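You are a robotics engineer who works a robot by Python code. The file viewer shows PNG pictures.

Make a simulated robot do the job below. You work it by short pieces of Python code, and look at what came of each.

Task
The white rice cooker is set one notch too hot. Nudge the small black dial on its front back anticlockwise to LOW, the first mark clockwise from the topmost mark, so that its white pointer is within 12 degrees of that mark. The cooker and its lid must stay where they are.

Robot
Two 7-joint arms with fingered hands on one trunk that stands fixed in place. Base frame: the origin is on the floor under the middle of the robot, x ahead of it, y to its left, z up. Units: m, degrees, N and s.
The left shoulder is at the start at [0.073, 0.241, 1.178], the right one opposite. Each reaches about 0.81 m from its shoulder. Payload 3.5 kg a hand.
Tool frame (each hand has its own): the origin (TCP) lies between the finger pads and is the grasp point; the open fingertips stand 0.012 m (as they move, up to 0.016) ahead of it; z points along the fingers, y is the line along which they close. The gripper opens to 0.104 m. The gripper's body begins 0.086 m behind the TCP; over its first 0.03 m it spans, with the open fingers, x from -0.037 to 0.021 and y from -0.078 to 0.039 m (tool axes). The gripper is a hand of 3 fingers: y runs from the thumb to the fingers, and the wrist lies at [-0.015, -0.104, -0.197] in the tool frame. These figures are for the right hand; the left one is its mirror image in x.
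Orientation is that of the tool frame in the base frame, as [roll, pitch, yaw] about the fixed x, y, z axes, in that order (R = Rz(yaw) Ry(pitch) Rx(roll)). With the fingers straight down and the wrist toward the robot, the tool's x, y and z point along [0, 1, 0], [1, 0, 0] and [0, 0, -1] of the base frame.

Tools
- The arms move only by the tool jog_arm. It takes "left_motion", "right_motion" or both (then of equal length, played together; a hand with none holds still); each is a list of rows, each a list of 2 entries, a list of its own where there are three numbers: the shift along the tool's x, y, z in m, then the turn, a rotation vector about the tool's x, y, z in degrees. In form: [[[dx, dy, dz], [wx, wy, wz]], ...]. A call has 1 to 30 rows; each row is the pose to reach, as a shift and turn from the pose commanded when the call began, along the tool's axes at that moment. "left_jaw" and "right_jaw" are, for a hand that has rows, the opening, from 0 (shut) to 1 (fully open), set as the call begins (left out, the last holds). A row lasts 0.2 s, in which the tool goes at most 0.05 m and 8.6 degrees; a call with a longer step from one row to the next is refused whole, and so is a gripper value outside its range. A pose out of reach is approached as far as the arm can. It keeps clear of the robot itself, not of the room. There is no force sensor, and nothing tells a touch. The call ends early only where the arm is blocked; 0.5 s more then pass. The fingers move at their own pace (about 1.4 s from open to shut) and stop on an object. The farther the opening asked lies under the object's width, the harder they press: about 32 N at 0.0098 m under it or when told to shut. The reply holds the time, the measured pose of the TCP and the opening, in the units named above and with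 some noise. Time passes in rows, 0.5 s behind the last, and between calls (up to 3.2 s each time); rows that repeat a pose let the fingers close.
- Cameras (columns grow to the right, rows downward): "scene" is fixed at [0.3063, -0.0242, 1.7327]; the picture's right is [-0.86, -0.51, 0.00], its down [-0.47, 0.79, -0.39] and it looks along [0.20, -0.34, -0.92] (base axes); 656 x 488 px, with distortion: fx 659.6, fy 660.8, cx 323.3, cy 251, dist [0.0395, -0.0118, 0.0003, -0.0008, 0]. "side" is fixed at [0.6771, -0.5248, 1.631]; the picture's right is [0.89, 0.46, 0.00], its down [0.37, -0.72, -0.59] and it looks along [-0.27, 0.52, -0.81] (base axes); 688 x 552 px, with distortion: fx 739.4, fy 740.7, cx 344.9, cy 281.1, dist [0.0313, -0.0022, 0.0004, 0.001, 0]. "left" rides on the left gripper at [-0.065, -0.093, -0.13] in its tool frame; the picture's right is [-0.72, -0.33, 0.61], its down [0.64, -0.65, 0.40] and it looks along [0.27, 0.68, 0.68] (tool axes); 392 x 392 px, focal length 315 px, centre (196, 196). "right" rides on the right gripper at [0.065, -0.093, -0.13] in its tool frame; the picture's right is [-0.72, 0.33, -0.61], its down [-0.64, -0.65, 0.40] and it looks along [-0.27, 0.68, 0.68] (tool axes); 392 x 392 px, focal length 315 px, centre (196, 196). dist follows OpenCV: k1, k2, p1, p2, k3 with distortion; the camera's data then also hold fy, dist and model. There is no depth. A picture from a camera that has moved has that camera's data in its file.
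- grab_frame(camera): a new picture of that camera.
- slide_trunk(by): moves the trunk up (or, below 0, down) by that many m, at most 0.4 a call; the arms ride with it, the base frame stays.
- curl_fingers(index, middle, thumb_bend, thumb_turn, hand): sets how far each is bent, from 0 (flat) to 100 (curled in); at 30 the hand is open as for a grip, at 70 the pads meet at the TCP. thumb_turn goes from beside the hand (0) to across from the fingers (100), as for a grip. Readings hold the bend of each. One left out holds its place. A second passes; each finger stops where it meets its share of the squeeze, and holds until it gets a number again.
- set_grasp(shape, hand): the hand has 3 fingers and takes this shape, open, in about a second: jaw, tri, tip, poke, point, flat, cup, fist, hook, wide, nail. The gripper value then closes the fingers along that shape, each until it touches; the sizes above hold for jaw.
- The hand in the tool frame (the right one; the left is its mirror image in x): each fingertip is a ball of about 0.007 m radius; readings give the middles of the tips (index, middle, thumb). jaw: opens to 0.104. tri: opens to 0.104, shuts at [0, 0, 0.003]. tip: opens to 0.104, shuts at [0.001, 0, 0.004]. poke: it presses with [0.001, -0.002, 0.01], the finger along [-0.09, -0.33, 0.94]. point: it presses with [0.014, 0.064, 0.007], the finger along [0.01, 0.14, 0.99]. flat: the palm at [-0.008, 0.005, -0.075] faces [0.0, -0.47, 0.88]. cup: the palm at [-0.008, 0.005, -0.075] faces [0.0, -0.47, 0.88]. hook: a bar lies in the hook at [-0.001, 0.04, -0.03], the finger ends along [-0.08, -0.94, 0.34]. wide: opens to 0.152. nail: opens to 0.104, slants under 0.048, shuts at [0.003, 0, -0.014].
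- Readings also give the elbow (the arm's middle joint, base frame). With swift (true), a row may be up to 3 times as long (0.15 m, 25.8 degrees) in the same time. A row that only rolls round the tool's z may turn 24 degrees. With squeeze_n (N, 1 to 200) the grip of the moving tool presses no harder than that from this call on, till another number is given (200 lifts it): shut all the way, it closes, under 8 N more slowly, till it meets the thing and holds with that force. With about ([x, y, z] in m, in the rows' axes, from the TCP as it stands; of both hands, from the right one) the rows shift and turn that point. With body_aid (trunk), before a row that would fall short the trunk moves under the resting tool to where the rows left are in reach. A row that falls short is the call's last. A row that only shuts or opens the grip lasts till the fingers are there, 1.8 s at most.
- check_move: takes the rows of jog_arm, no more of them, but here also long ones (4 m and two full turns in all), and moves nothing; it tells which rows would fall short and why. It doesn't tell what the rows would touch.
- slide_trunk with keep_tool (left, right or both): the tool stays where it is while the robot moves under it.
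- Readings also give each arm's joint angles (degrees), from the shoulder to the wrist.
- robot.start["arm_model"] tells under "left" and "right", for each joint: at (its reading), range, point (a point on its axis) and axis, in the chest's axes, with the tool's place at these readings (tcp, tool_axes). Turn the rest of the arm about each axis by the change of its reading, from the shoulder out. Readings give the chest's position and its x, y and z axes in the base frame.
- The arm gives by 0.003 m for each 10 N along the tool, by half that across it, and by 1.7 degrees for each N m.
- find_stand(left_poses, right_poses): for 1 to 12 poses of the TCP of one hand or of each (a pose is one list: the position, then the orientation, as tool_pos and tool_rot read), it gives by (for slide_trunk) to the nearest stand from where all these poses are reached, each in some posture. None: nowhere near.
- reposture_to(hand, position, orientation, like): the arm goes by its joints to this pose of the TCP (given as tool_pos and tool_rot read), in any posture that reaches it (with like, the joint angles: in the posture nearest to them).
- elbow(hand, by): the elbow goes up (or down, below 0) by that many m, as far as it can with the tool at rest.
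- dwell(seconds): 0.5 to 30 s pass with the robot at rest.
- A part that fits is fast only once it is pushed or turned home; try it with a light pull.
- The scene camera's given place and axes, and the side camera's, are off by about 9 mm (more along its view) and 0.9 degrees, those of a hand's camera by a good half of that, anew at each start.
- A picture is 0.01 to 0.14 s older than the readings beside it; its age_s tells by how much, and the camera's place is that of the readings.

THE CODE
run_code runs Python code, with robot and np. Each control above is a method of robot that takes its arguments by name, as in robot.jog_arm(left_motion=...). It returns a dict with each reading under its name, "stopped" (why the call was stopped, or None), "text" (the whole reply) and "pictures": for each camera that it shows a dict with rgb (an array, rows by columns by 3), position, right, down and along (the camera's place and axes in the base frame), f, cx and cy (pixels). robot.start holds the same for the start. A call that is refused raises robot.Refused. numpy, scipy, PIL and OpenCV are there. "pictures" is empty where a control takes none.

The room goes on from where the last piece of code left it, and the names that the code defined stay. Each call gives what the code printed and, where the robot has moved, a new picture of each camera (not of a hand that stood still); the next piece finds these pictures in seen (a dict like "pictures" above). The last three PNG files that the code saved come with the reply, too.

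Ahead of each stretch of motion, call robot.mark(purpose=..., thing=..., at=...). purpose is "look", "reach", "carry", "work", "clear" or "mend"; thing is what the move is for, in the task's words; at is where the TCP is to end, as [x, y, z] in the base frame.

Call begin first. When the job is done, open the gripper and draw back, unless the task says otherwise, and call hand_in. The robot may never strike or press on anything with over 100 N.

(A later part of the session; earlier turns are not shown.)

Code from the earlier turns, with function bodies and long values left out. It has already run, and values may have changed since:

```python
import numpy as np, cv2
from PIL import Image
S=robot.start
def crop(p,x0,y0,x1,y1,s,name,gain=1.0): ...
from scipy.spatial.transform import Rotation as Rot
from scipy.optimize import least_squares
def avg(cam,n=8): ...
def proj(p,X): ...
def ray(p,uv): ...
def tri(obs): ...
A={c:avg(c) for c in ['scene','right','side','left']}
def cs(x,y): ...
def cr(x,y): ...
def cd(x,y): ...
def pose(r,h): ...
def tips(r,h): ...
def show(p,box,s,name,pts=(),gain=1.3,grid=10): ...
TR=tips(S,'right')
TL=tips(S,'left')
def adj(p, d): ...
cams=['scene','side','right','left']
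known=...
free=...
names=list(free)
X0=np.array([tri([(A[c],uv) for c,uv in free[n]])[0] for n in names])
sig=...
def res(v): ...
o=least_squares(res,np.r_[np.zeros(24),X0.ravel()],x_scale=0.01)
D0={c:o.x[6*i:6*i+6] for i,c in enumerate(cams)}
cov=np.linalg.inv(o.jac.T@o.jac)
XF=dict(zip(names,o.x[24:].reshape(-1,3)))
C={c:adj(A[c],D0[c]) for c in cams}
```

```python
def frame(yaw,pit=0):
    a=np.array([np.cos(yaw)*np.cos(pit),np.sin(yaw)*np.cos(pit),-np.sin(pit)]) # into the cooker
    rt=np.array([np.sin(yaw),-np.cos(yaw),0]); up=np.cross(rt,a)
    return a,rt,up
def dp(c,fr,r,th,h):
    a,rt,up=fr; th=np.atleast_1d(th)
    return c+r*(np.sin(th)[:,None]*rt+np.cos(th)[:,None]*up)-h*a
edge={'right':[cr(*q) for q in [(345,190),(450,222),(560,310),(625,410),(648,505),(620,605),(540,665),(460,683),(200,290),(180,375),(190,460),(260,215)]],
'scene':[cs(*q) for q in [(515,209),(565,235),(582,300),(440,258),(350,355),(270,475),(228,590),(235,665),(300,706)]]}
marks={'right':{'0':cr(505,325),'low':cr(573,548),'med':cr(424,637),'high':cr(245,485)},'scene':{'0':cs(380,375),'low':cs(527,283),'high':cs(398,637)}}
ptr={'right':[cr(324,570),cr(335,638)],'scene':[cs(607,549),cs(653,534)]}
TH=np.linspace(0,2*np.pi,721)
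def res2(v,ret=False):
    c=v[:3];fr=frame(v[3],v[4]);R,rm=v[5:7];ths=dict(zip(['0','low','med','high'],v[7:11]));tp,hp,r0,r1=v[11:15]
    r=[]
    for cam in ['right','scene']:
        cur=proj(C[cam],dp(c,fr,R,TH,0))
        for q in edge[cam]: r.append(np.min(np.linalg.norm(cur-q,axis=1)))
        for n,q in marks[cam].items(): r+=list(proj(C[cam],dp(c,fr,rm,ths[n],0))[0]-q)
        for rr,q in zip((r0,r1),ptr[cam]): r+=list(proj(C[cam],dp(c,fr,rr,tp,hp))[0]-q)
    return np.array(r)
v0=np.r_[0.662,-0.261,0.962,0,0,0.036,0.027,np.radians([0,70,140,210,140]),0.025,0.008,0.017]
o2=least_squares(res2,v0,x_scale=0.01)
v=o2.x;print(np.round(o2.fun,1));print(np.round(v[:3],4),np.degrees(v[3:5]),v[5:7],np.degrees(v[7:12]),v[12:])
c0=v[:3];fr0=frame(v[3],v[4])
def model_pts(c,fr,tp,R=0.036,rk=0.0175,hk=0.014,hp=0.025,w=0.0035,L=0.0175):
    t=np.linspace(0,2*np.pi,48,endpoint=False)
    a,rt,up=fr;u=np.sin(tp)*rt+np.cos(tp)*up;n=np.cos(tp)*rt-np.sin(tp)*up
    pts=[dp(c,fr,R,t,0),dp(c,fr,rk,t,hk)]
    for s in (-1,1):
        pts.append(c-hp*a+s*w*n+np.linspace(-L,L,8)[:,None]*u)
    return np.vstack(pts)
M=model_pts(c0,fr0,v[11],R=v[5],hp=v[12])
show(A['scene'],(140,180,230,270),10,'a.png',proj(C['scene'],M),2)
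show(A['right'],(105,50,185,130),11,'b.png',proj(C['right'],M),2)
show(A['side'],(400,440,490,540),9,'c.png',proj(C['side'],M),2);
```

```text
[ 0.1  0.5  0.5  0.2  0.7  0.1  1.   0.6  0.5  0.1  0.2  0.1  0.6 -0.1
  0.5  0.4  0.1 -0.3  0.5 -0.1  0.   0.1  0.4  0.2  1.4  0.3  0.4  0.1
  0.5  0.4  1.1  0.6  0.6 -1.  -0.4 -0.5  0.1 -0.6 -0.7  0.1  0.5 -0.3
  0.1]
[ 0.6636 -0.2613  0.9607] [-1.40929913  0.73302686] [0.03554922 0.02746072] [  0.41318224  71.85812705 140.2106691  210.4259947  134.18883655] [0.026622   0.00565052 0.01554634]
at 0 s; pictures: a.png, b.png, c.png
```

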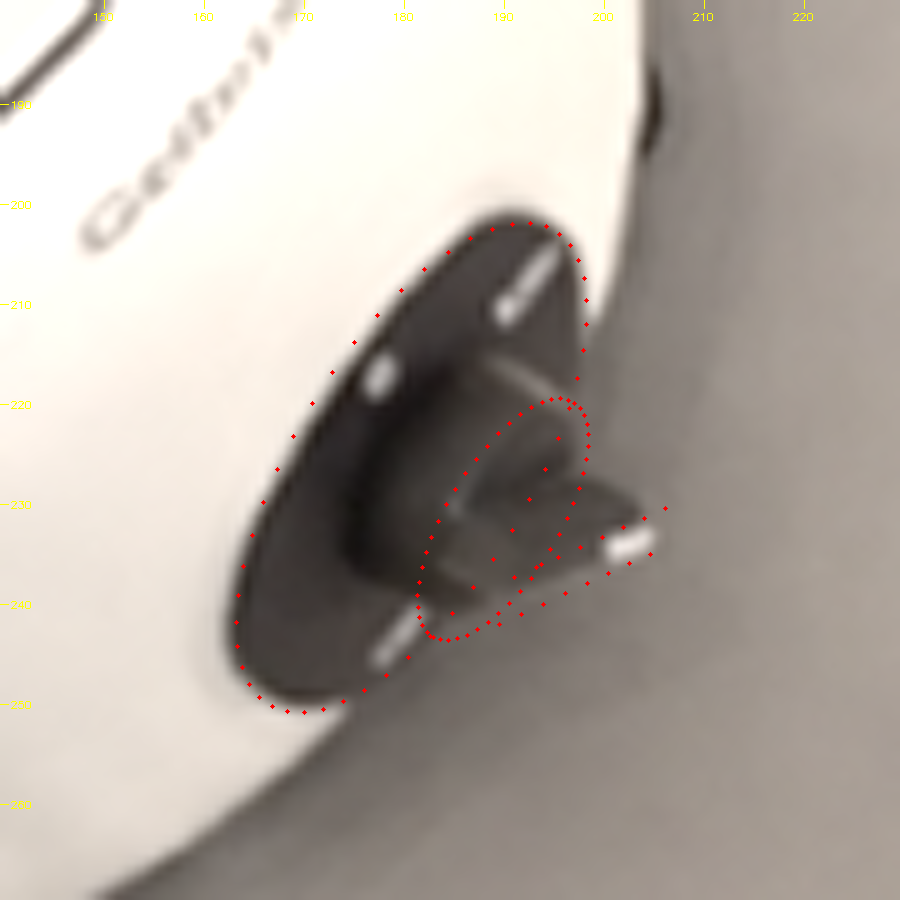

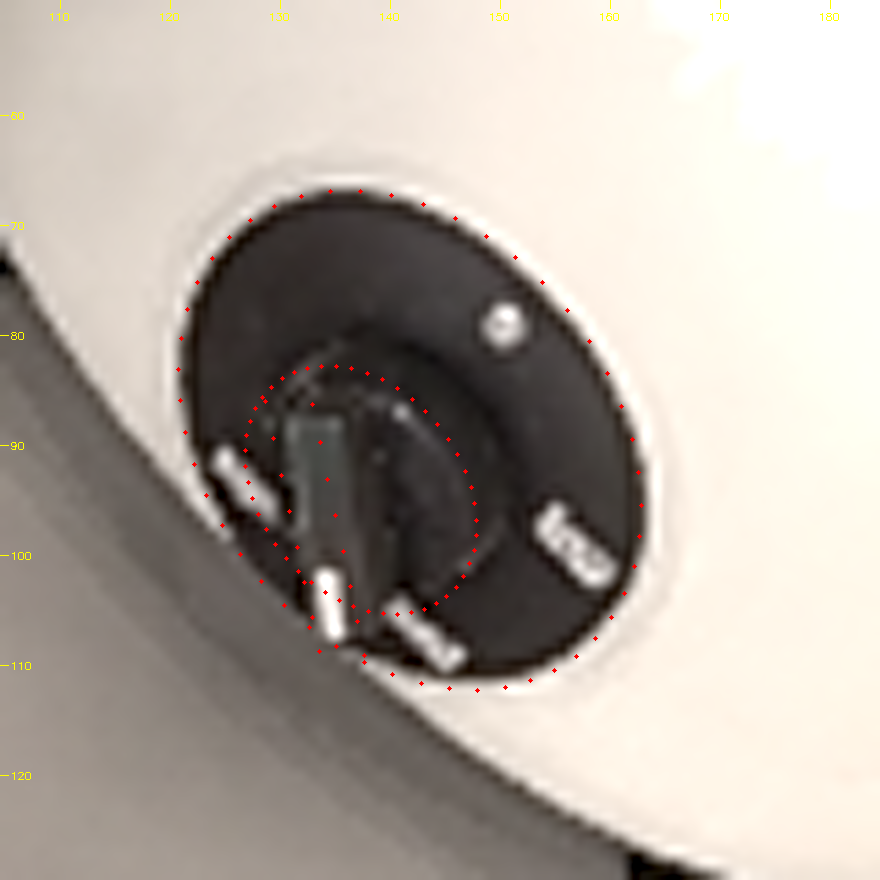

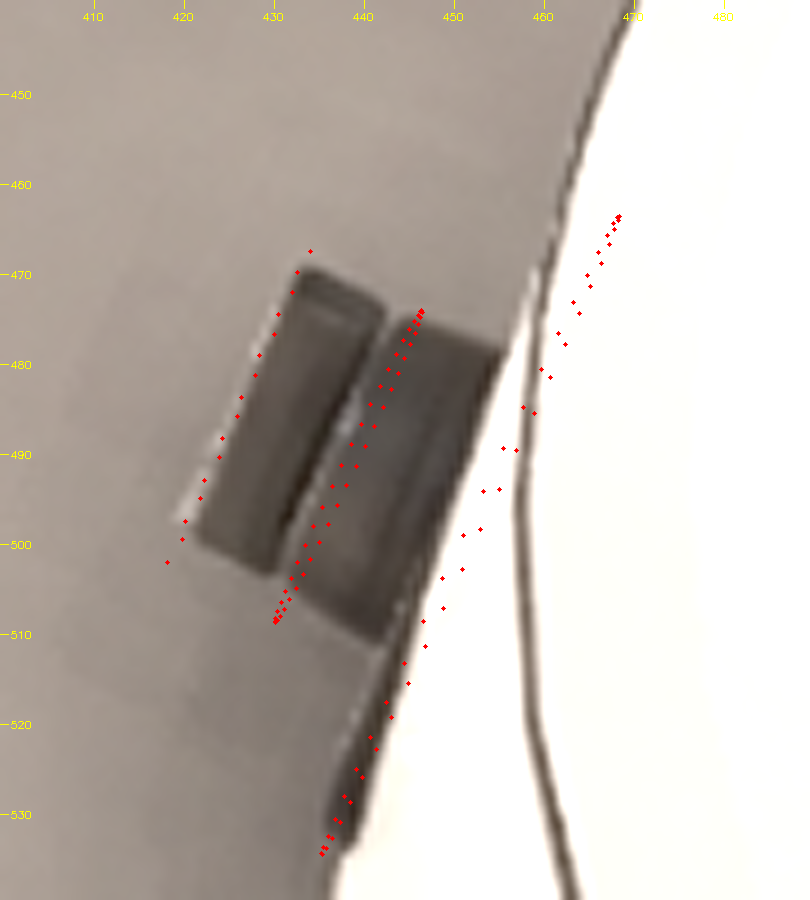

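```python
show(A['scene'],(280,200,420,400),5,'a.png',gain=1.2)
show(A['side'],(140,60,480,552),2,'b.png',gain=1.2,grid=20)
show(A['right'],(0,170,200,320),5,'c.png',gain=1.0);
```

```text
at 0 s; pictures: a.png, b.png, c.png
```

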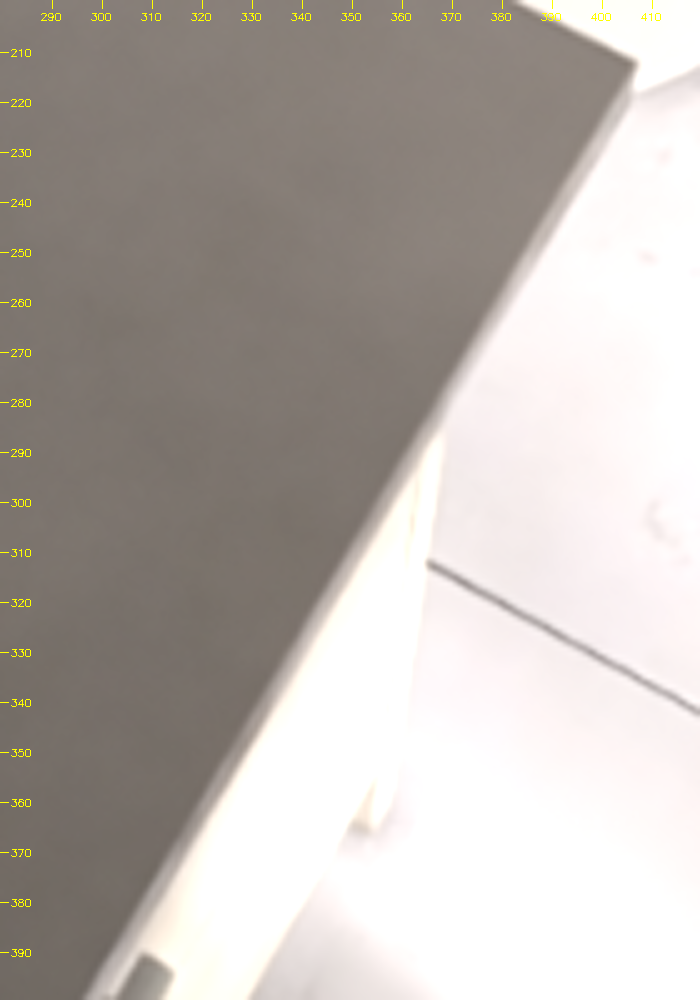

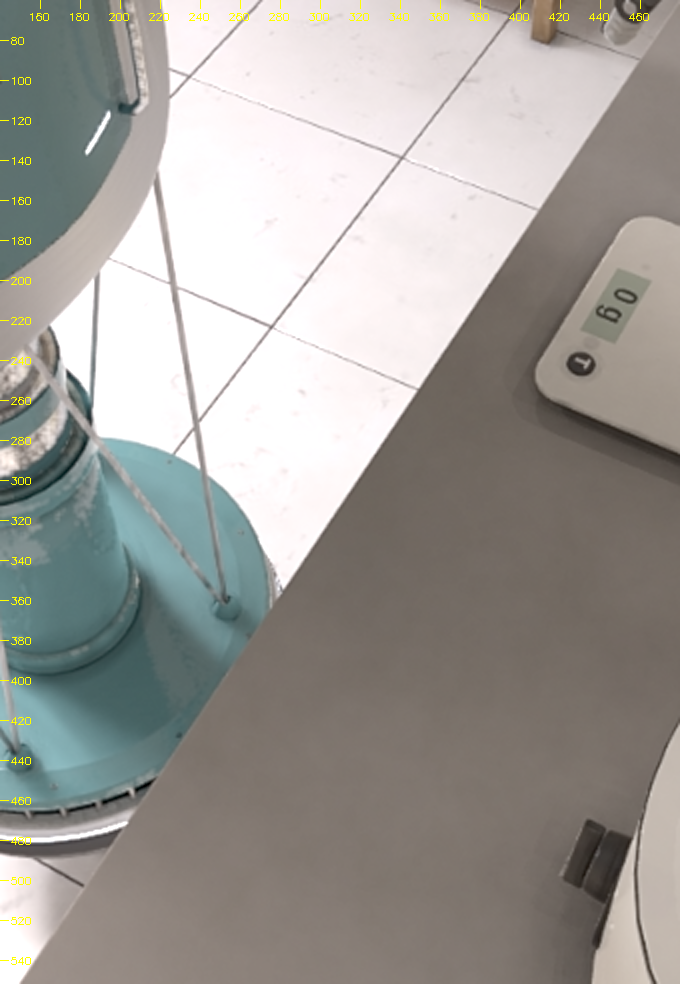

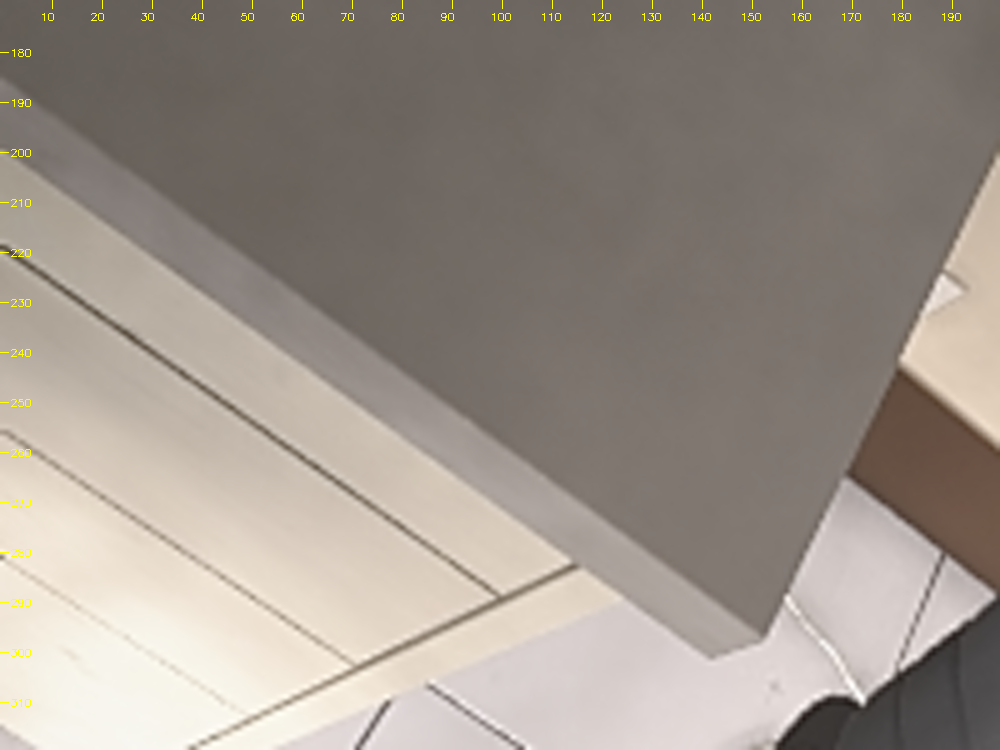

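```python
el={'scene':[(406.8,212.3),(364,280),(296,398.5)],'side':[(150,551),(273,369),(348.5,254),(409,164),(460,89)],'right':[(0,184.5),(70,237),(152.5,296.5)]}
def res(v):
    Cc={c:adj(A[c],v[6*i:6*i+6]) for i,c in enumerate(cams)}
    X=v[24:-3].reshape(-1,3);r=[]
    for i,c in enumerate(cams): r+=list(v[6*i:6*i+6]/sig[c])
    for c,P3,uv,s in known: r+=list((proj(Cc[c],P3)[0]-uv)/s)
    for j,n in enumerate(names):
        for c,uv in free[n]: r+=list((proj(Cc[c],X[j])[0]-uv)/0.8)
    r.append((X[names.index('T')][2]-X[names.index('txt')][2])/0.002)
    xe,ze,sl=v[-3:]
    P0=np.array([xe,-0.3,ze]);d=np.array([sl,1,0])
    for c in el:
        n=np.cross(P0-Cc[c]['position'],d);n/=np.linalg.norm(n)
        for uv in el[c]: r.append(ray(Cc[c],uv)@n*Cc[c]['f']/0.8)
    r.append((X[names.index('corner')][2]-ze)/0.001)
    return np.array(r)
o=least_squares(res,np.r_[o.x[:24+3*len(names)],0.43,0.91,0],x_scale=0.01)
print(o.cost,np.round(o.fun[-12:],1),o.x[-3:])
D0={c:o.x[6*i:6*i+6] for i,c in enumerate(cams)}
for c in cams: print(c,np.round(D0[c][:3]*1000,1),np.round(np.degrees(D0[c][3:]),2))
cov=np.linalg.inv(o.jac.T@o.jac);print(np.sqrt(np.diag(cov)[-3:]))
XF=dict(zip(names,o.x[24:-3].reshape(-1,3)))
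for j,n in enumerate(names): print(n,np.round(XF[n],4),np.round(np.sqrt(np.diag(cov)[24+3*j:27+3*j])*1000,1))
C={c:adj(A[c],D0[c]) for c in cams}
o2=least_squares(res2,v0,x_scale=0.01);v=o2.x
print(np.round(v[:3],4),np.degrees(v[3:5]),v[5:7],np.degrees(v[7:12]),v[12:])
print('feet',tri([(C['scene'],(138,277)),(C['right'],(101.5,68.5))]),tri([(C['scene'],(204,191)),(C['right'],(167.5,130.5))]))
pl,Rl=pose(S,'left');pr,Rr=pose(S,'right')
for n,a,b in [('idxPIP',(558.7,85.5),(150,145)),('idxDIP',(562,109),(174,163)),('thIP',(454.5,63),(234,326))]:
    X,e=tri([(C['side'],a),(C['left'],b)]);print(n,np.round((X-pl)@Rl,4),e)
for n,a,b in [('idxPIP',(416.8,185),(237,156)),('idxDIP',(405.5,190.3),(214.5,172)),('thIP',(511,234.5),(158.5,328))]:
    X,e=tri([(C['scene'],a),(C['right'],b)]);print(n,np.round((X-pr)@Rr,4),e)
```

```text
15.343849905671352 [-0.8  1.8 -0.8 -0.3  0.9 -0.6 -0.3  0.5 -0.  -0.8  0.4  0.2] [0.42890861 0.91417589 0.00285258]
scene [ 0.5 -9.   9.6] [ 0.76 -0.19  0.96]
side [ 1.9 -0.7 -6.7] [ 0.12  0.55 -0.54]
right [-0.7  0.3 -1.3] [-0.27  0.   -0.19]
left [0.1 5.  4.1] [-0.27  0.22  0.06]
[0.00113388 0.00290342 0.00343206]
0 [ 0.6627 -0.2615  0.9885] [2.5 1.5 3.3]
low [ 0.6626 -0.2872  0.97  ] [2.6 1.5 3.5]
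high [ 0.6631 -0.2471  0.9369] [2.7 1.6 3.8]
ptr [ 0.6367 -0.2685  0.954 ] [1.6 1.2 2.6]
corner [ 0.4286 -0.4475  0.9144] [1.5 1.8 3.1]
st1 [ 0.6994 -0.2216  1.1147] [1.3 1.5 2.2]
st2 [ 0.7708 -0.2134  1.1255] [1.6 1.7 2.5]
T [0.515  0.034  0.9312] [1.4 2.  3.7]
txt [0.6908 0.0898 0.9304] [1.9 2.5 3.5]
G [ 0.6656 -0.2387  1.062 ] [2.4 1.4 2.6]
[ 0.6643 -0.2615  0.9604] [-1.48755768  0.65132723] [0.03560017 0.02750564] [  0.45959545  71.9454054  140.3725091  210.49997847 134.46237264] [0.02660174 0.0056591  0.0155934 ]
feet (array([ 0.69424511, -0.18753173,  0.91186322]), [array([-0. , -1.2]), array([-1. , -0.1])]) (array([ 0.6870789 , -0.33430612,  0.91921999]), [array([-0. ,  0.2]), array([0.1, 0. ])])
idxPIP [-0.0171  0.0433 -0.039 ] [array([-0.,  0.]), array([-0., -0.])]
idxDIP [-0.0138  0.0515 -0.0135] [array([-0.4,  0.4]), array([-0.8, -0.1])]
thIP [-0.012  -0.0533 -0.0237] [array([ 0.1, -0.1]), array([0.3, 0.1])]
idxPIP [ 0.0157  0.044  -0.0365] [array([-0.,  0.]), array([0., 0.])]
idxDIP [ 0.0112  0.0551 -0.0086] [array([-0.1,  0.3]), array([0.5, 0.2])]
thIP [ 0.0138 -0.0535 -0.0275] [array([ 0.1, -0.3]), array([-0.9, -0.3])]
at 0 s; pictures: none, as the robot has not moved
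```

```python
from scipy.spatial.transform import Slerp
c0=v[:3].copy();fr0=frame(v[3],0);ZC=0.914
def toolR(fr,phi,tilt):
    a,rt,up=fr;ph=np.radians(phi);t=np.radians(tilt)
    n=-(np.sin(ph)*rt+np.cos(ph)*up)
    z=a*np.cos(t)+n*np.sin(t);y=n*np.cos(t)-a*np.sin(t)
    return np.c_[np.cross(y,z),y,z]
def rows_from(p0,R0,poses):
    return [[list(map(float,R0.T@(p-p0))),list(map(float,Rot.from_matrix(R0.T@R).as_rotvec(degrees=True)))] for p,R in poses]
def steps(p0,R0,poses):
    out=[];pp,RR=p0,R0
    for p,R in poses:
        out.append((np.linalg.norm(p-pp),np.degrees(Rot.from_matrix(RR.T@R).magnitude())));pp,RR=p,R
    return np.round(np.max(out,0),3)
def ease(n,k=0.2):
    t=(np.arange(n)+.5)/n;w=np.minimum(1,np.minimum(t,1-t)/k+0.1);return np.cumsum(w)/w.sum()
HP={'idx':([0.008,0.035,0.007],.008),'mid':([-0.012,0.035,0.007],.008),'th':([0,-0.035,0.007],.008),'mcpI':([0.014,0.031,-0.08],.011),'mcpM':([-0.02,0.031,-0.085],.013),'cam':([0.065,-0.093,-0.13],.035),'wrist':([-0.015,-0.104,-0.197],.055),'thb':([0,-0.055,-0.10],.025)}
def clear(poses):
    return {k:round(min((p+R@np.array(q))[2]-r-ZC for p,R in poses),3) for k,(q,r) in HP.items()}
p0,R0=pose(S,'right')
TILT=7
R1=toolR(fr0,47,TILT)
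p1=c0-fr0[0]*0.072-R1[:,1]*0.018
print(p1,Rot.from_matrix(R1).as_euler('xyz',degrees=True))
sl=Slerp([0,1],Rot.from_matrix([R0,R1]))
b1=p0+np.array([0.07,0.04,-0.02]);b2=p1+np.array([-0.07,0,0.05])
path=[((1-s)**3*p0+3*s*(1-s)**2*b1+3*s*s*(1-s)*b2+s**3*p1,sl(s).as_matrix()) for s in ease(22,0.15)]
print(steps(p0,R0,path),clear(path))
pg=c0-fr0[0]*0.018
rest=[(pg-R1[:,1]*0.006,R1)]+[(pg-toolR(fr0,ph,TILT)[:,1]*0.006,toolR(fr0,ph,TILT)) for ph in (30,10,-10,-23,-30)]
print(clear(rest))
r=robot.check_move(right_motion=rows_from(p0,R0,path+rest));print(r['text'])
```

```text
[ 0.59416495 -0.27273814  0.97257777] [-97.          47.         -91.48755768]
[0.018 7.673] {'idx': np.float64(0.02), 'mid': np.float64(0.035), 'th': np.float64(0.074), 'mcpI': np.float64(0.023), 'mcpM': np.float64(0.046), 'cam': np.float64(0.05), 'wrist': np.float64(0.101), 'thb': np.float64(0.079)}
{'idx': np.float64(0.008), 'mid': np.float64(0.006), 'th': np.float64(0.066), 'mcpI': np.float64(0.015), 'mcpM': np.float64(0.011), 'cam': np.float64(0.042), 'wrist': np.float64(0.093), 'thb': np.float64(0.071)}
every row is in reach
right fingertips at the last pose, as now bent (base frame): [[0.643, -0.292, 0.918], [0.644, -0.278, 0.909], [0.658, -0.229, 1.016]]
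at 0 s; pictures: scene, side
```

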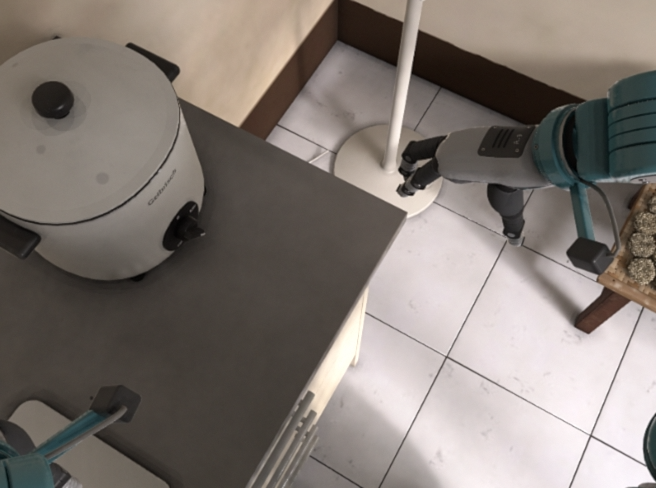

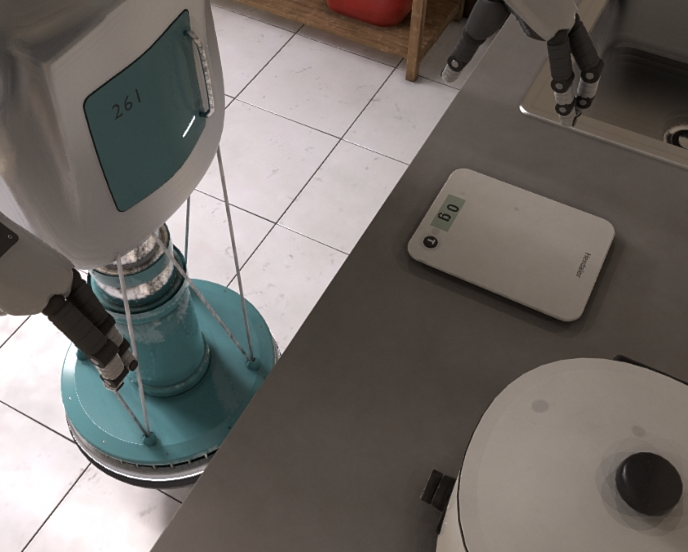

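```python
robot.mark(purpose="reach",thing="the small black dial",at=[float(x) for x in p1])
r1=robot.jog_arm(right_motion=rows_from(p0,R0,path),right_jaw=0.5)
print(r1['text'])
cmd=(p1.copy(),R1.copy())
```

```text
time: 4.9
left_tool_pos: [0.5669, 0.0315, 1.1824]
left_tool_rot: [-180.0, 0.0, 90.0]
left_finger_gap: 0.1034
left_shape: jaw
left_bend: [30.0, 30.0, 30.0, 97.0]
left_fingertips: [[-0.0061, 0.0583, 0.003], [0.0111, 0.0588, 0.0042], [0.0002, -0.0596, 0.0018]]
left_joint angles: [97.3, 2.8, -45.3, 80.8, 39.9, -115.2, 50.0]
left_elbow: [0.3781, 0.2353, 1.193]
right_tool_pos: [0.5958, -0.274, 0.9731]
right_tool_rot: [-96.7, 46.8, -91.3]
right_finger_gap: 0.0512
right_shape: jaw
right_bend: [50.0, 51.0, 50.0, 100.0]
right_fingertips: [[0.0058, 0.0326, 0.0037], [-0.0106, 0.0329, 0.0024], [-0.0001, -0.0342, 0.003]]
right_joint angles: [-54.0, 120.3, 32.4, 112.6, -32.2, -12.8, 5.1]
right_elbow: [0.2309, -0.491, 1.2319]
right joints allow a turn about the tool's z of: [10.0, -30.0]
trunk travel left (down, up): [-0.275, 0.479]
chest position: [0.053, 0.0003, 1.1808]
chest axes: [[0.9889, 0.0, -0.1483], [0.0, 1.0, -0.0001], [0.1483, 0.0001, 0.9889]]
at 5 s; pictures: scene, right, side
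```

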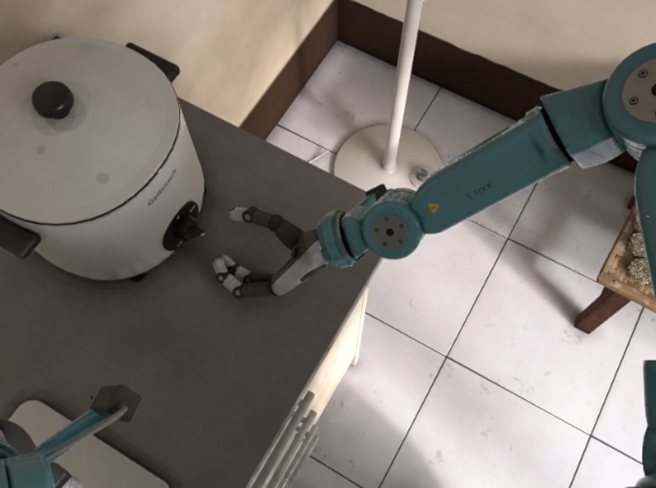

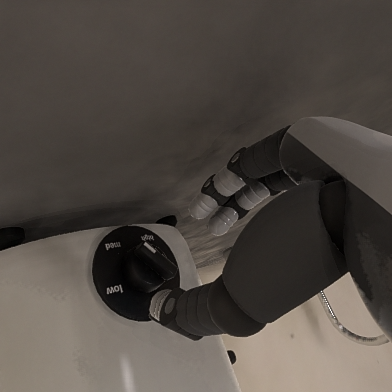

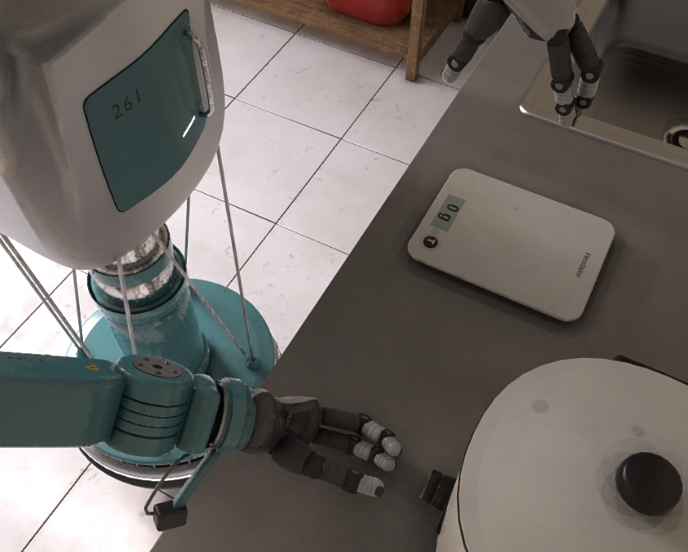

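```python
B={c:avg(c,10) for c in ['scene','right','side']}
gs=[robot.grab_frame(camera='right') for _ in range(8)]
print([ (g.get('right_tool_pos'),g.get('right_tool_rot')) for g in gs[:3]])
CB={c:adj(B[c],D0[c]) for c in B}
T1=tips(r1,'right')
M=model_pts(c0,fr0,v[11],R=v[5],hp=v[12],rk=0.0165,hk=0.015,L=0.016)
for c in CB: print(c,proj(CB[c],T1))
show(B['right'],(80,180,250,340),6,'a.png',np.vstack([proj(CB['right'],M),proj(CB['right'],T1)]),2.5)
show(B['scene'],(155,190,285,305),8,'b.png',proj(CB['scene'],T1),2)
show(B['side'],(340,405,470,540),8,'c.png',proj(CB['side'],T1),2);
```

```text
[(None, None), (None, None), (None, None)]
scene [[223.68461218 259.50737195]
 [218.01490013 263.41249486]
 [233.52443213 212.92947276]]
right [[197.79820529 210.83349388]
 [217.7892111  226.11375418]
 [162.1609683  313.81855785]]
side [[388.99459148 465.34950825]
 [393.79275685 450.20461119]
 [376.92474653 489.07878273]]
at 5 s; pictures: a.png, b.png, c.png
```

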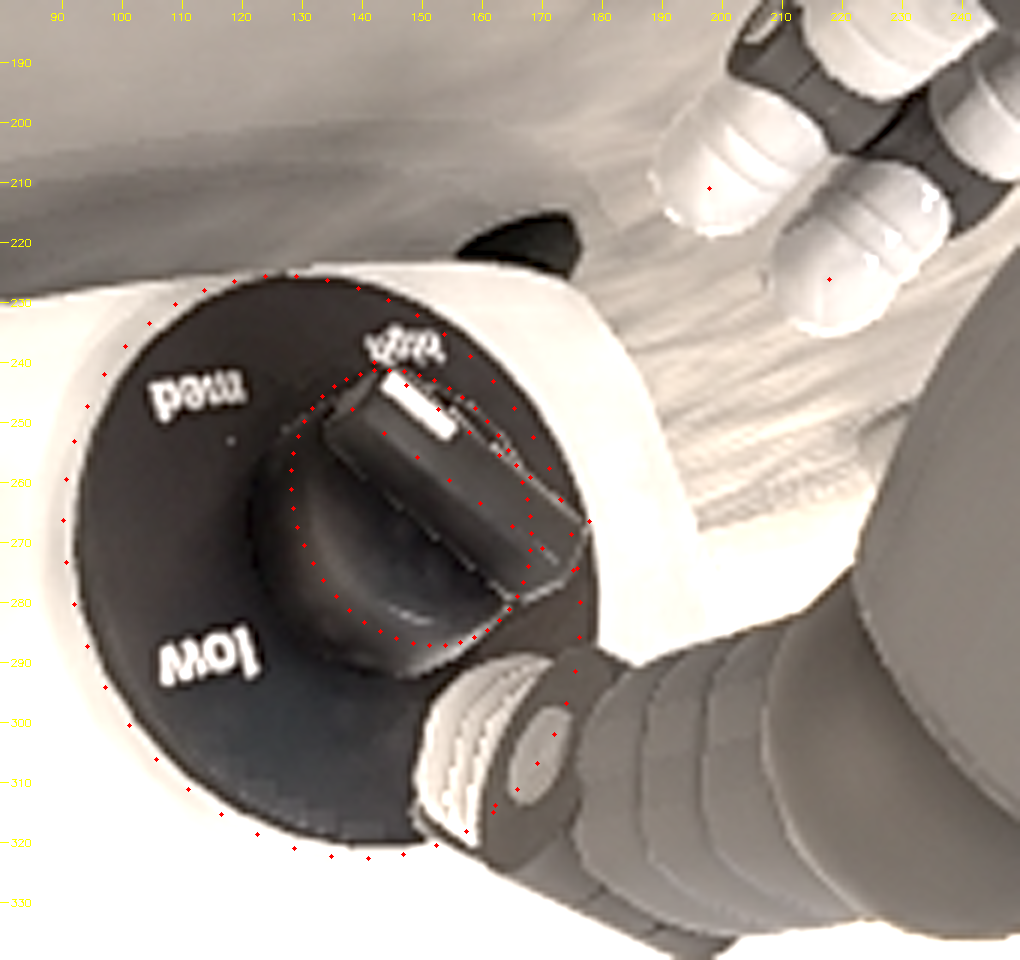

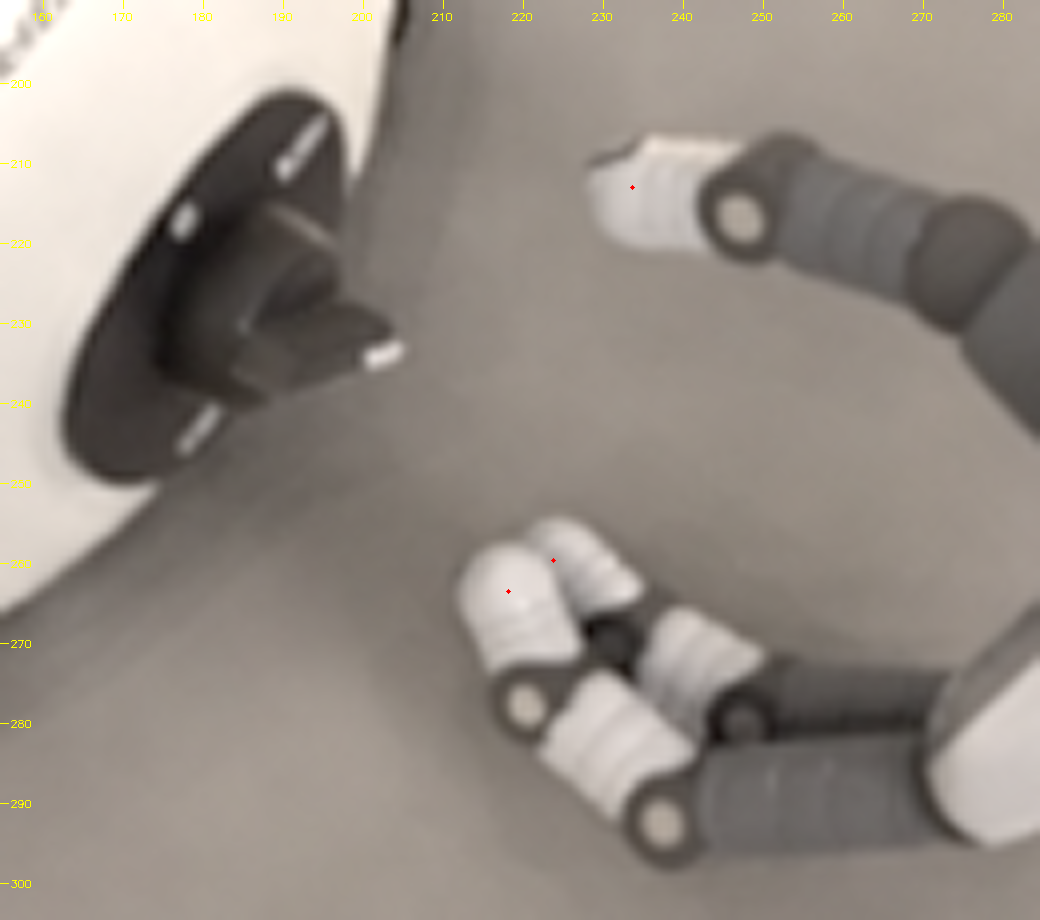

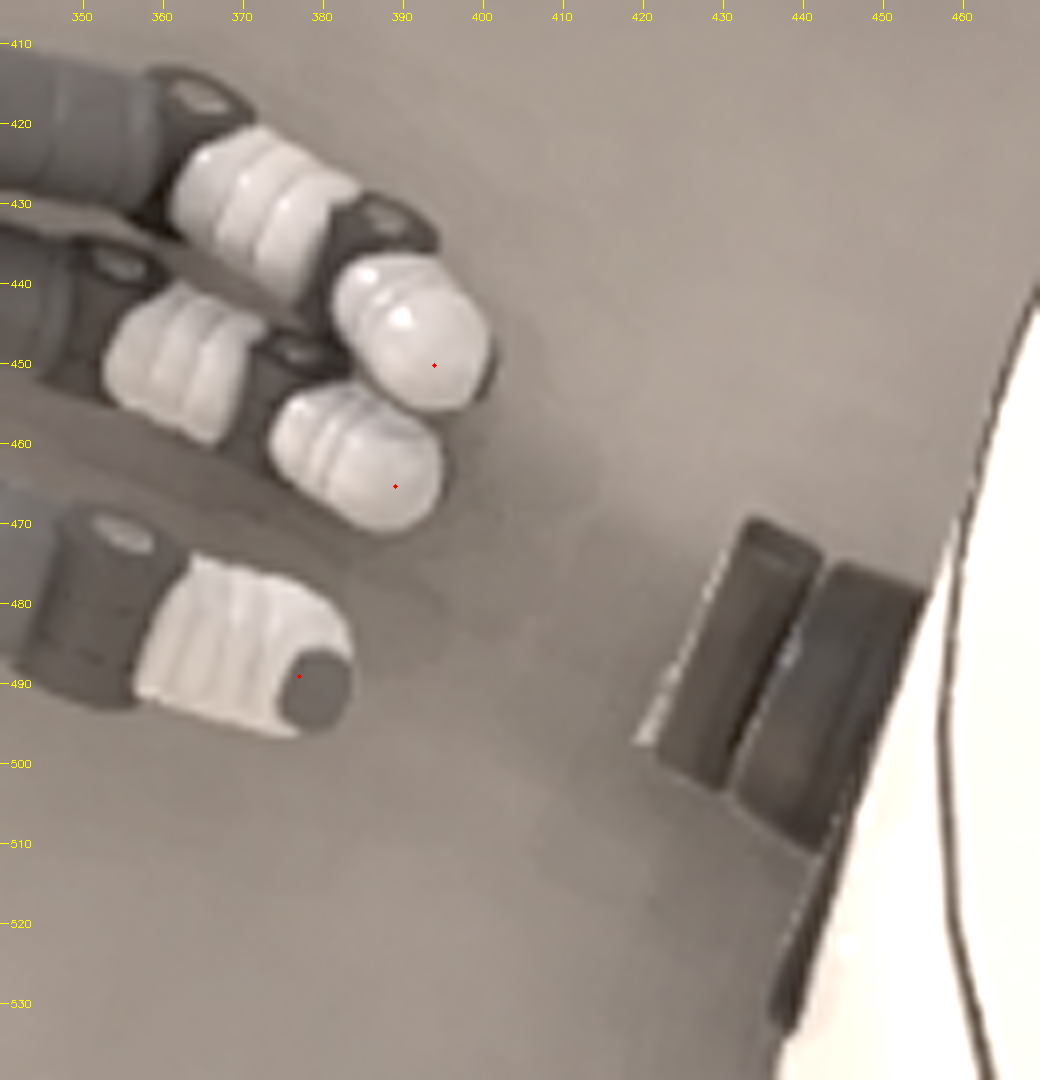

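```python
def ca(x,y): return (80+(x+.5)/6-.5,180+(y+.5)/6-.5)
def cb(x,y): return (155+(x+.5)/8-.5,190+(y+.5)/8-.5)
def cc(x,y): return (340+(x+.5)/8-.5,405+(y+.5)/8-.5)
known2=[('scene',T1[0],cb(560,562),1),('scene',T1[1],cb(507,591),.7),('scene',T1[2],cb(640,198),.8),
('side',T1[0],cc(386,476),.7),('side',T1[1],cc(436,354),.7),('side',T1[2],cc(290,668),1.2),
('right2',T1[0],ca(712,177),1),('right2',T1[1],ca(830,277),1)]
# sub-pixel plate outline in the close picture
def outline(p,cur,ctr,keep):
    g=p['rgb'].mean(2).astype(np.float32);out=[]
    from scipy.ndimage import map_coordinates
    for q in cur:
        d=(q-ctr)/np.linalg.norm(q-ctr);s=np.linspace(-5,5,101)
        val=map_coordinates(g,[q[1]+s*d[1],q[0]+s*d[0]],order=1)
        lo,hi=val[:15].mean(),val[-15:].mean()
        if hi-lo>keep and val[:15].std()<4 and val[-15:].std()<6:
            i=np.argmax(val>(lo+hi)/2);out.append(q+s[i]*d)
    return out
tt=np.linspace(0,2*np.pi,36,endpoint=False)
e2=outline(B['right'],proj(CB['right'],dp(c0,fr0,v[5],tt,0)),proj(CB['right'],c0)[0],40)
print(len(e2))
views={'scene':A['scene'],'side':A['side'],'right':A['right'],'left':A['left'],'right2':B['right']}
edge3=dict(edge);edge3['right2']=e2
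marks3=dict(marks);marks3['right2']={'low':ca(209,655),'med':ca(197,394),'high':ca(405,346)}
ptr3=dict(ptr);ptr3['right2']=[ca(451,434),ca(388,379)]
nm=[n for n in names if n not in('0','low','high','ptr')]
sidel={'top':[cc(735,533),cc(690,640),cc(640,742)],'face':[cc(828,560),cc(790,655),cc(728,790)]}
def camset(w):
    Cc={c:adj(A[c],w[6*i:6*i+6]) for i,c in enumerate(cams)}
    Cc['right2']=adj(adj(B['right'],w[12:18]),w[24:30]);return Cc
def res3(w):
    Cc=camset(w);r=[]
    for i,c in enumerate(cams): r+=list(w[6*i:6*i+6]/sig[c])
    r+=list(w[24:30]/[.0005,.0005,.0005,.002,.002,.002])
    v=w[30:46];xe,ze,sl=w[46:49];X=w[49:].reshape(-1,3)
    for c,P3,uv,s in known+known2: r+=list((proj(Cc[c],P3)[0]-uv)/s)
    for j,n in enumerate(nm):
        for c,uv in free[n]: r+=list((proj(Cc[c],X[j])[0]-uv)/0.8)
    r.append((X[nm.index('T')][2]-X[nm.index('txt')][2])/0.002)
    P0=np.array([xe,-0.3,ze]);d=np.array([sl,1,0])
    for c in el:
        n=np.cross(P0-Cc[c]['position'],d);n/=np.linalg.norm(n)
        for uv in el[c]: r.append(ray(Cc[c],uv)@n*Cc[c]['f']/0.8)
    r.append((X[nm.index('corner')][2]-ze)/0.001)
    c=v[:3];fr=frame(v[3],v[4]);R,rm=v[5:7];ths=dict(zip(['0','low','med','high'],v[7:11]));tp,hp,r0,r1_=v[11:15];hk=v[15]
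    r.append(v[4]/0.005)
    for cam in ['right','scene','right2']:
        cur=proj(Cc[cam],dp(c,fr,R,TH,0))
        for q in edge3[cam]:
            i=np.argmin(np.linalg.norm(cur[:-1]-q,axis=1));t=cur[i+1]-cur[i];t/=np.linalg.norm(t)
            r.append((t[0]*(q-cur[i])[1]-t[1]*(q-cur[i])[0])/0.8)
        for n,q in marks3[cam].items(): r+=list((proj(Cc[cam],dp(c,fr,rm,ths[n],0))[0]-q)/0.7)
        for rr,q in zip((r0,r1_),ptr3[cam]): r+=list((proj(Cc[cam],dp(c,fr,rr,tp,hp))[0]-q)/0.5)
    r+=list((proj(Cc['side'],dp(c,fr,r1_,tp,hp))[0]-cc(641,742))/0.7)
    for h,key in((hp,'top'),(hk,'face')):
        cur=proj(Cc['side'],dp(c,fr,0.016,np.array([-1.2,1.9]),h));t=cur[1]-cur[0];t/=np.linalg.norm(t)
        for q in sidel[key]: r.append((t[0]*(q-cur[0])[1]-t[1]*(q-cur[0])[0])/0.8)
    return np.array(r)
w0=np.r_[o.x[:24],np.zeros(6),v,0.015,o.x[-3:],np.array([XF[n] for n in nm]).ravel()]
o3=least_squares(res3,w0,x_scale=0.01);w=o3.x;vv=w[30:46]
sd=np.sqrt(np.diag(np.linalg.inv(o3.jac.T@o3.jac)))
print(o3.cost,len(o3.fun),np.abs(o3.fun).max())
print('c',np.round(vv[:3],4),np.round(sd[30:33]*1000,2),'yaw,pit',np.degrees(vv[3:5]),np.degrees(sd[33]),'R',vv[5:7],'ang',np.degrees(vv[7:12]),'hp,r0,r1,hk',vv[12:],'counter',w[46:49],sd[47])
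C3=camset(w);pr,Rr=pose(r1,'right')
for n,a,b in [('midPIP',cb(660,822),cc(200,97)),('idxPIP',cb(742,718),cc(120,265)),('midDIP',cb(525,706),cc(385,218)),('thIP',cb(738,215),cc(124,535))]:
    X,e=tri([(C3['scene'],a),(C3['side'],b)]);print(n,np.round((X-pr)@Rr,4),np.round(X,4),e)
c1=vv[:3].copy();fr1=frame(vv[3],0)
M=model_pts(c1,fr1,vv[11],R=vv[5],hp=vv[12],rk=0.0165,hk=vv[15],L=0.016)
show(B['right'],(85,215,195,330),9,'a.png',proj(C3['right2'],M),2.5)
show(B['side'],(400,440,490,540),9,'c.png',proj(C3['side'],M),2);
```

```text
18
52.3711990646394 189 2.855076624491651
c [ 0.6641 -0.2608  0.961 ] [0.55 0.49 0.48] yaw,pit [0.09652094 0.13499244] 0.5634002873261881 R [0.03608321 0.02685422] ang [3.61284291e-02 7.02114051e+01 1.42136157e+02 2.12160897e+02
 1.38743351e+02] hp,r0,r1,hk [0.02683886 0.005076   0.01489169 0.01548342] counter [0.429215   0.91207578 0.00228382] 0.0015000318889839012
midPIP [-0.0199  0.0546 -0.0366] [ 0.5542 -0.223   0.9534] [array([ 0.2, -0. ]), array([ 0.3, -0. ])]
idxPIP [-0.0002  0.0422 -0.0372] [ 0.5545 -0.2455  0.9476] [array([ 0.1, -0. ]), array([ 0.2, -0. ])]
midDIP [-0.019   0.0463 -0.0092] [ 0.5823 -0.2279  0.9562] [array([ 0.2, -0. ]), array([ 0.3, -0.1])]
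thIP [-0.0088 -0.0398 -0.0193] [ 0.5807 -0.2981  1.0081] [array([ 0.3, -0. ]), array([ 0.4, -0.1])]
at 5 s; pictures: a.png, c.png
```

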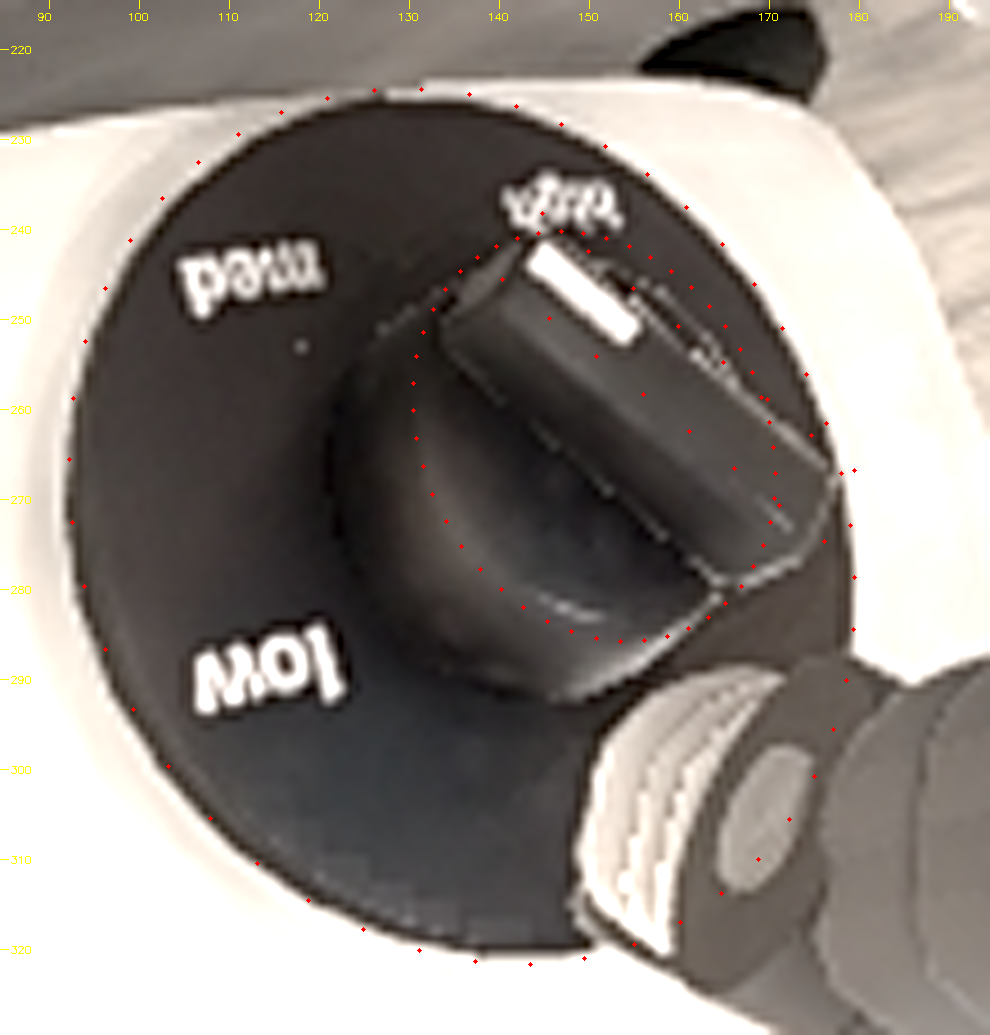

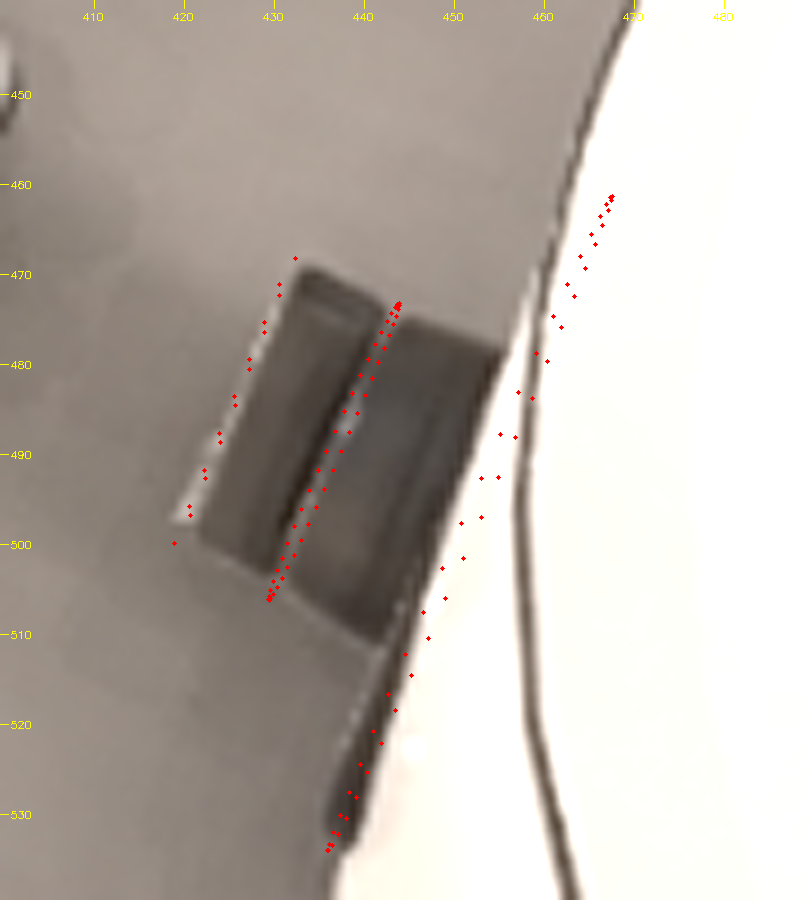

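```python
ZC=0.912
a_,rt_,up_=fr1
def un(phi):
    ph=np.radians(phi);n=-(np.sin(ph)*rt_+np.cos(ph)*up_);return np.cross(n,a_),n
TILT=21;PH0=49.0
def gpose(phi,back=0,ft=(-0.0025,0.0177,0.0035),hF=0.0235):
    R=toolR(fr1,phi,TILT);u,n=un(phi)
    F=c1-a_*(hF+back)+n*0.0105+u*0.0005
    return F-R@np.array(ft),R
def indial(X,phi):
    u,n=un(phi);X=np.atleast_2d(X)-c1
    return np.round(np.c_[X@u,X@n,-X@a_]*1000,1)
HP={'idx':([0.006,0.024,0.004],.008),'mid':([-0.011,0.024,0.004],.008),'midPIP':([-0.02,0.052,-0.036],.008),'midDIP':([-0.019,0.04,-0.008],.007),'idxPIP':([0.016,0.042,-0.037],.008),'mcpI':([0.014,0.031,-0.08],.011),'mcpM':([-0.026,0.031,-0.085],.011),'cam':([0.065,-0.093,-0.13],.035)}
pg,Rg=gpose(PH0)
print(pg,indial(pg+np.array([[0.006,0.0177,0.0035],[-0.011,0.0177,0.0035],[0,-0.0188,0.003]])@Rg.T,PH0))
pm,Rm=pose(r1,'right')
p2,R2=gpose(PH0,back=0.006)
sl=Slerp([0,1],Rot.from_matrix([Rm,R2]))
b1=pm+np.array([0.012,0,0])+0.6*np.r_[0,(p2-pm)[1:]];b2=p2-a_*0.02
path2=[((1-s)**3*pm+3*s*(1-s)**2*b1+3*s*s*(1-s)*b2+s**3*p2,sl(min(1,s*1.25)).as_matrix()) for s in ease(7,0.3)]
turn=[gpose(PH0-69*s) for s in ease(12,0.2)]
print(steps(pm,Rm,path2),clear(path2));print(clear(turn))
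for p,R in path2: print(indial(p+np.array([[0.006,0.023,0.0035],[0,-0.024,0.003]])@R.T,PH0).ravel())
r=robot.check_move(right_motion=rows_from(pm,Rm,path2+[(pg,Rg)]+turn+[gpose(PH0-78),gpose(PH0-69,back=0.06)]));print(r['text'])
```

```text
[ 0.64365819 -0.26830303  0.96349227] [[  9.   10.5  23.5]
 [ -8.   10.5  23.5]
 [  3.  -23.8  10.9]]
[0.009 3.657] {'idx': np.float64(0.023), 'mid': np.float64(0.036), 'midPIP': np.float64(0.034), 'midDIP': np.float64(0.036), 'idxPIP': np.float64(0.014), 'mcpI': np.float64(0.025), 'mcpM': np.float64(0.055), 'cam': np.float64(0.052)}
{'idx': np.float64(0.022), 'mid': np.float64(0.023), 'midPIP': np.float64(0.009), 'midDIP': np.float64(0.011), 'idxPIP': np.float64(0.014), 'mcpI': np.float64(0.03), 'mcpM': np.float64(0.038), 'cam': np.float64(0.06)}
[  6.7   6.4  65.4  -0.9 -40.1  60.2]
[  7.4   9.1  61.2   0.1 -37.1  53.6]
[  8.1  11.8  55.9   1.3 -33.9  45.4]
[  8.6  13.7  50.    2.1 -31.3  36.7]
[  8.8  14.9  43.    2.8 -29.2  26.9]
[  9.   15.4  35.1   3.  -28.7  18.7]
[  9.   15.4  31.4   3.  -28.6  15. ]
right hand would fall short: row 21 (row 21: joint 1, 2 at its end (1 is at the shoulder); short by 0.002 m and 8.0 degrees; another posture of the arm reaches the last pose; with body_aid the robot looks for a place from which the rows are in reach)
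right fingertips at the last pose, as now bent (base frame): [[0.575, -0.277, 0.94], [0.574, -0.26, 0.935], [0.598, -0.25, 0.997]]
at 5 s; pictures: scene, side
```

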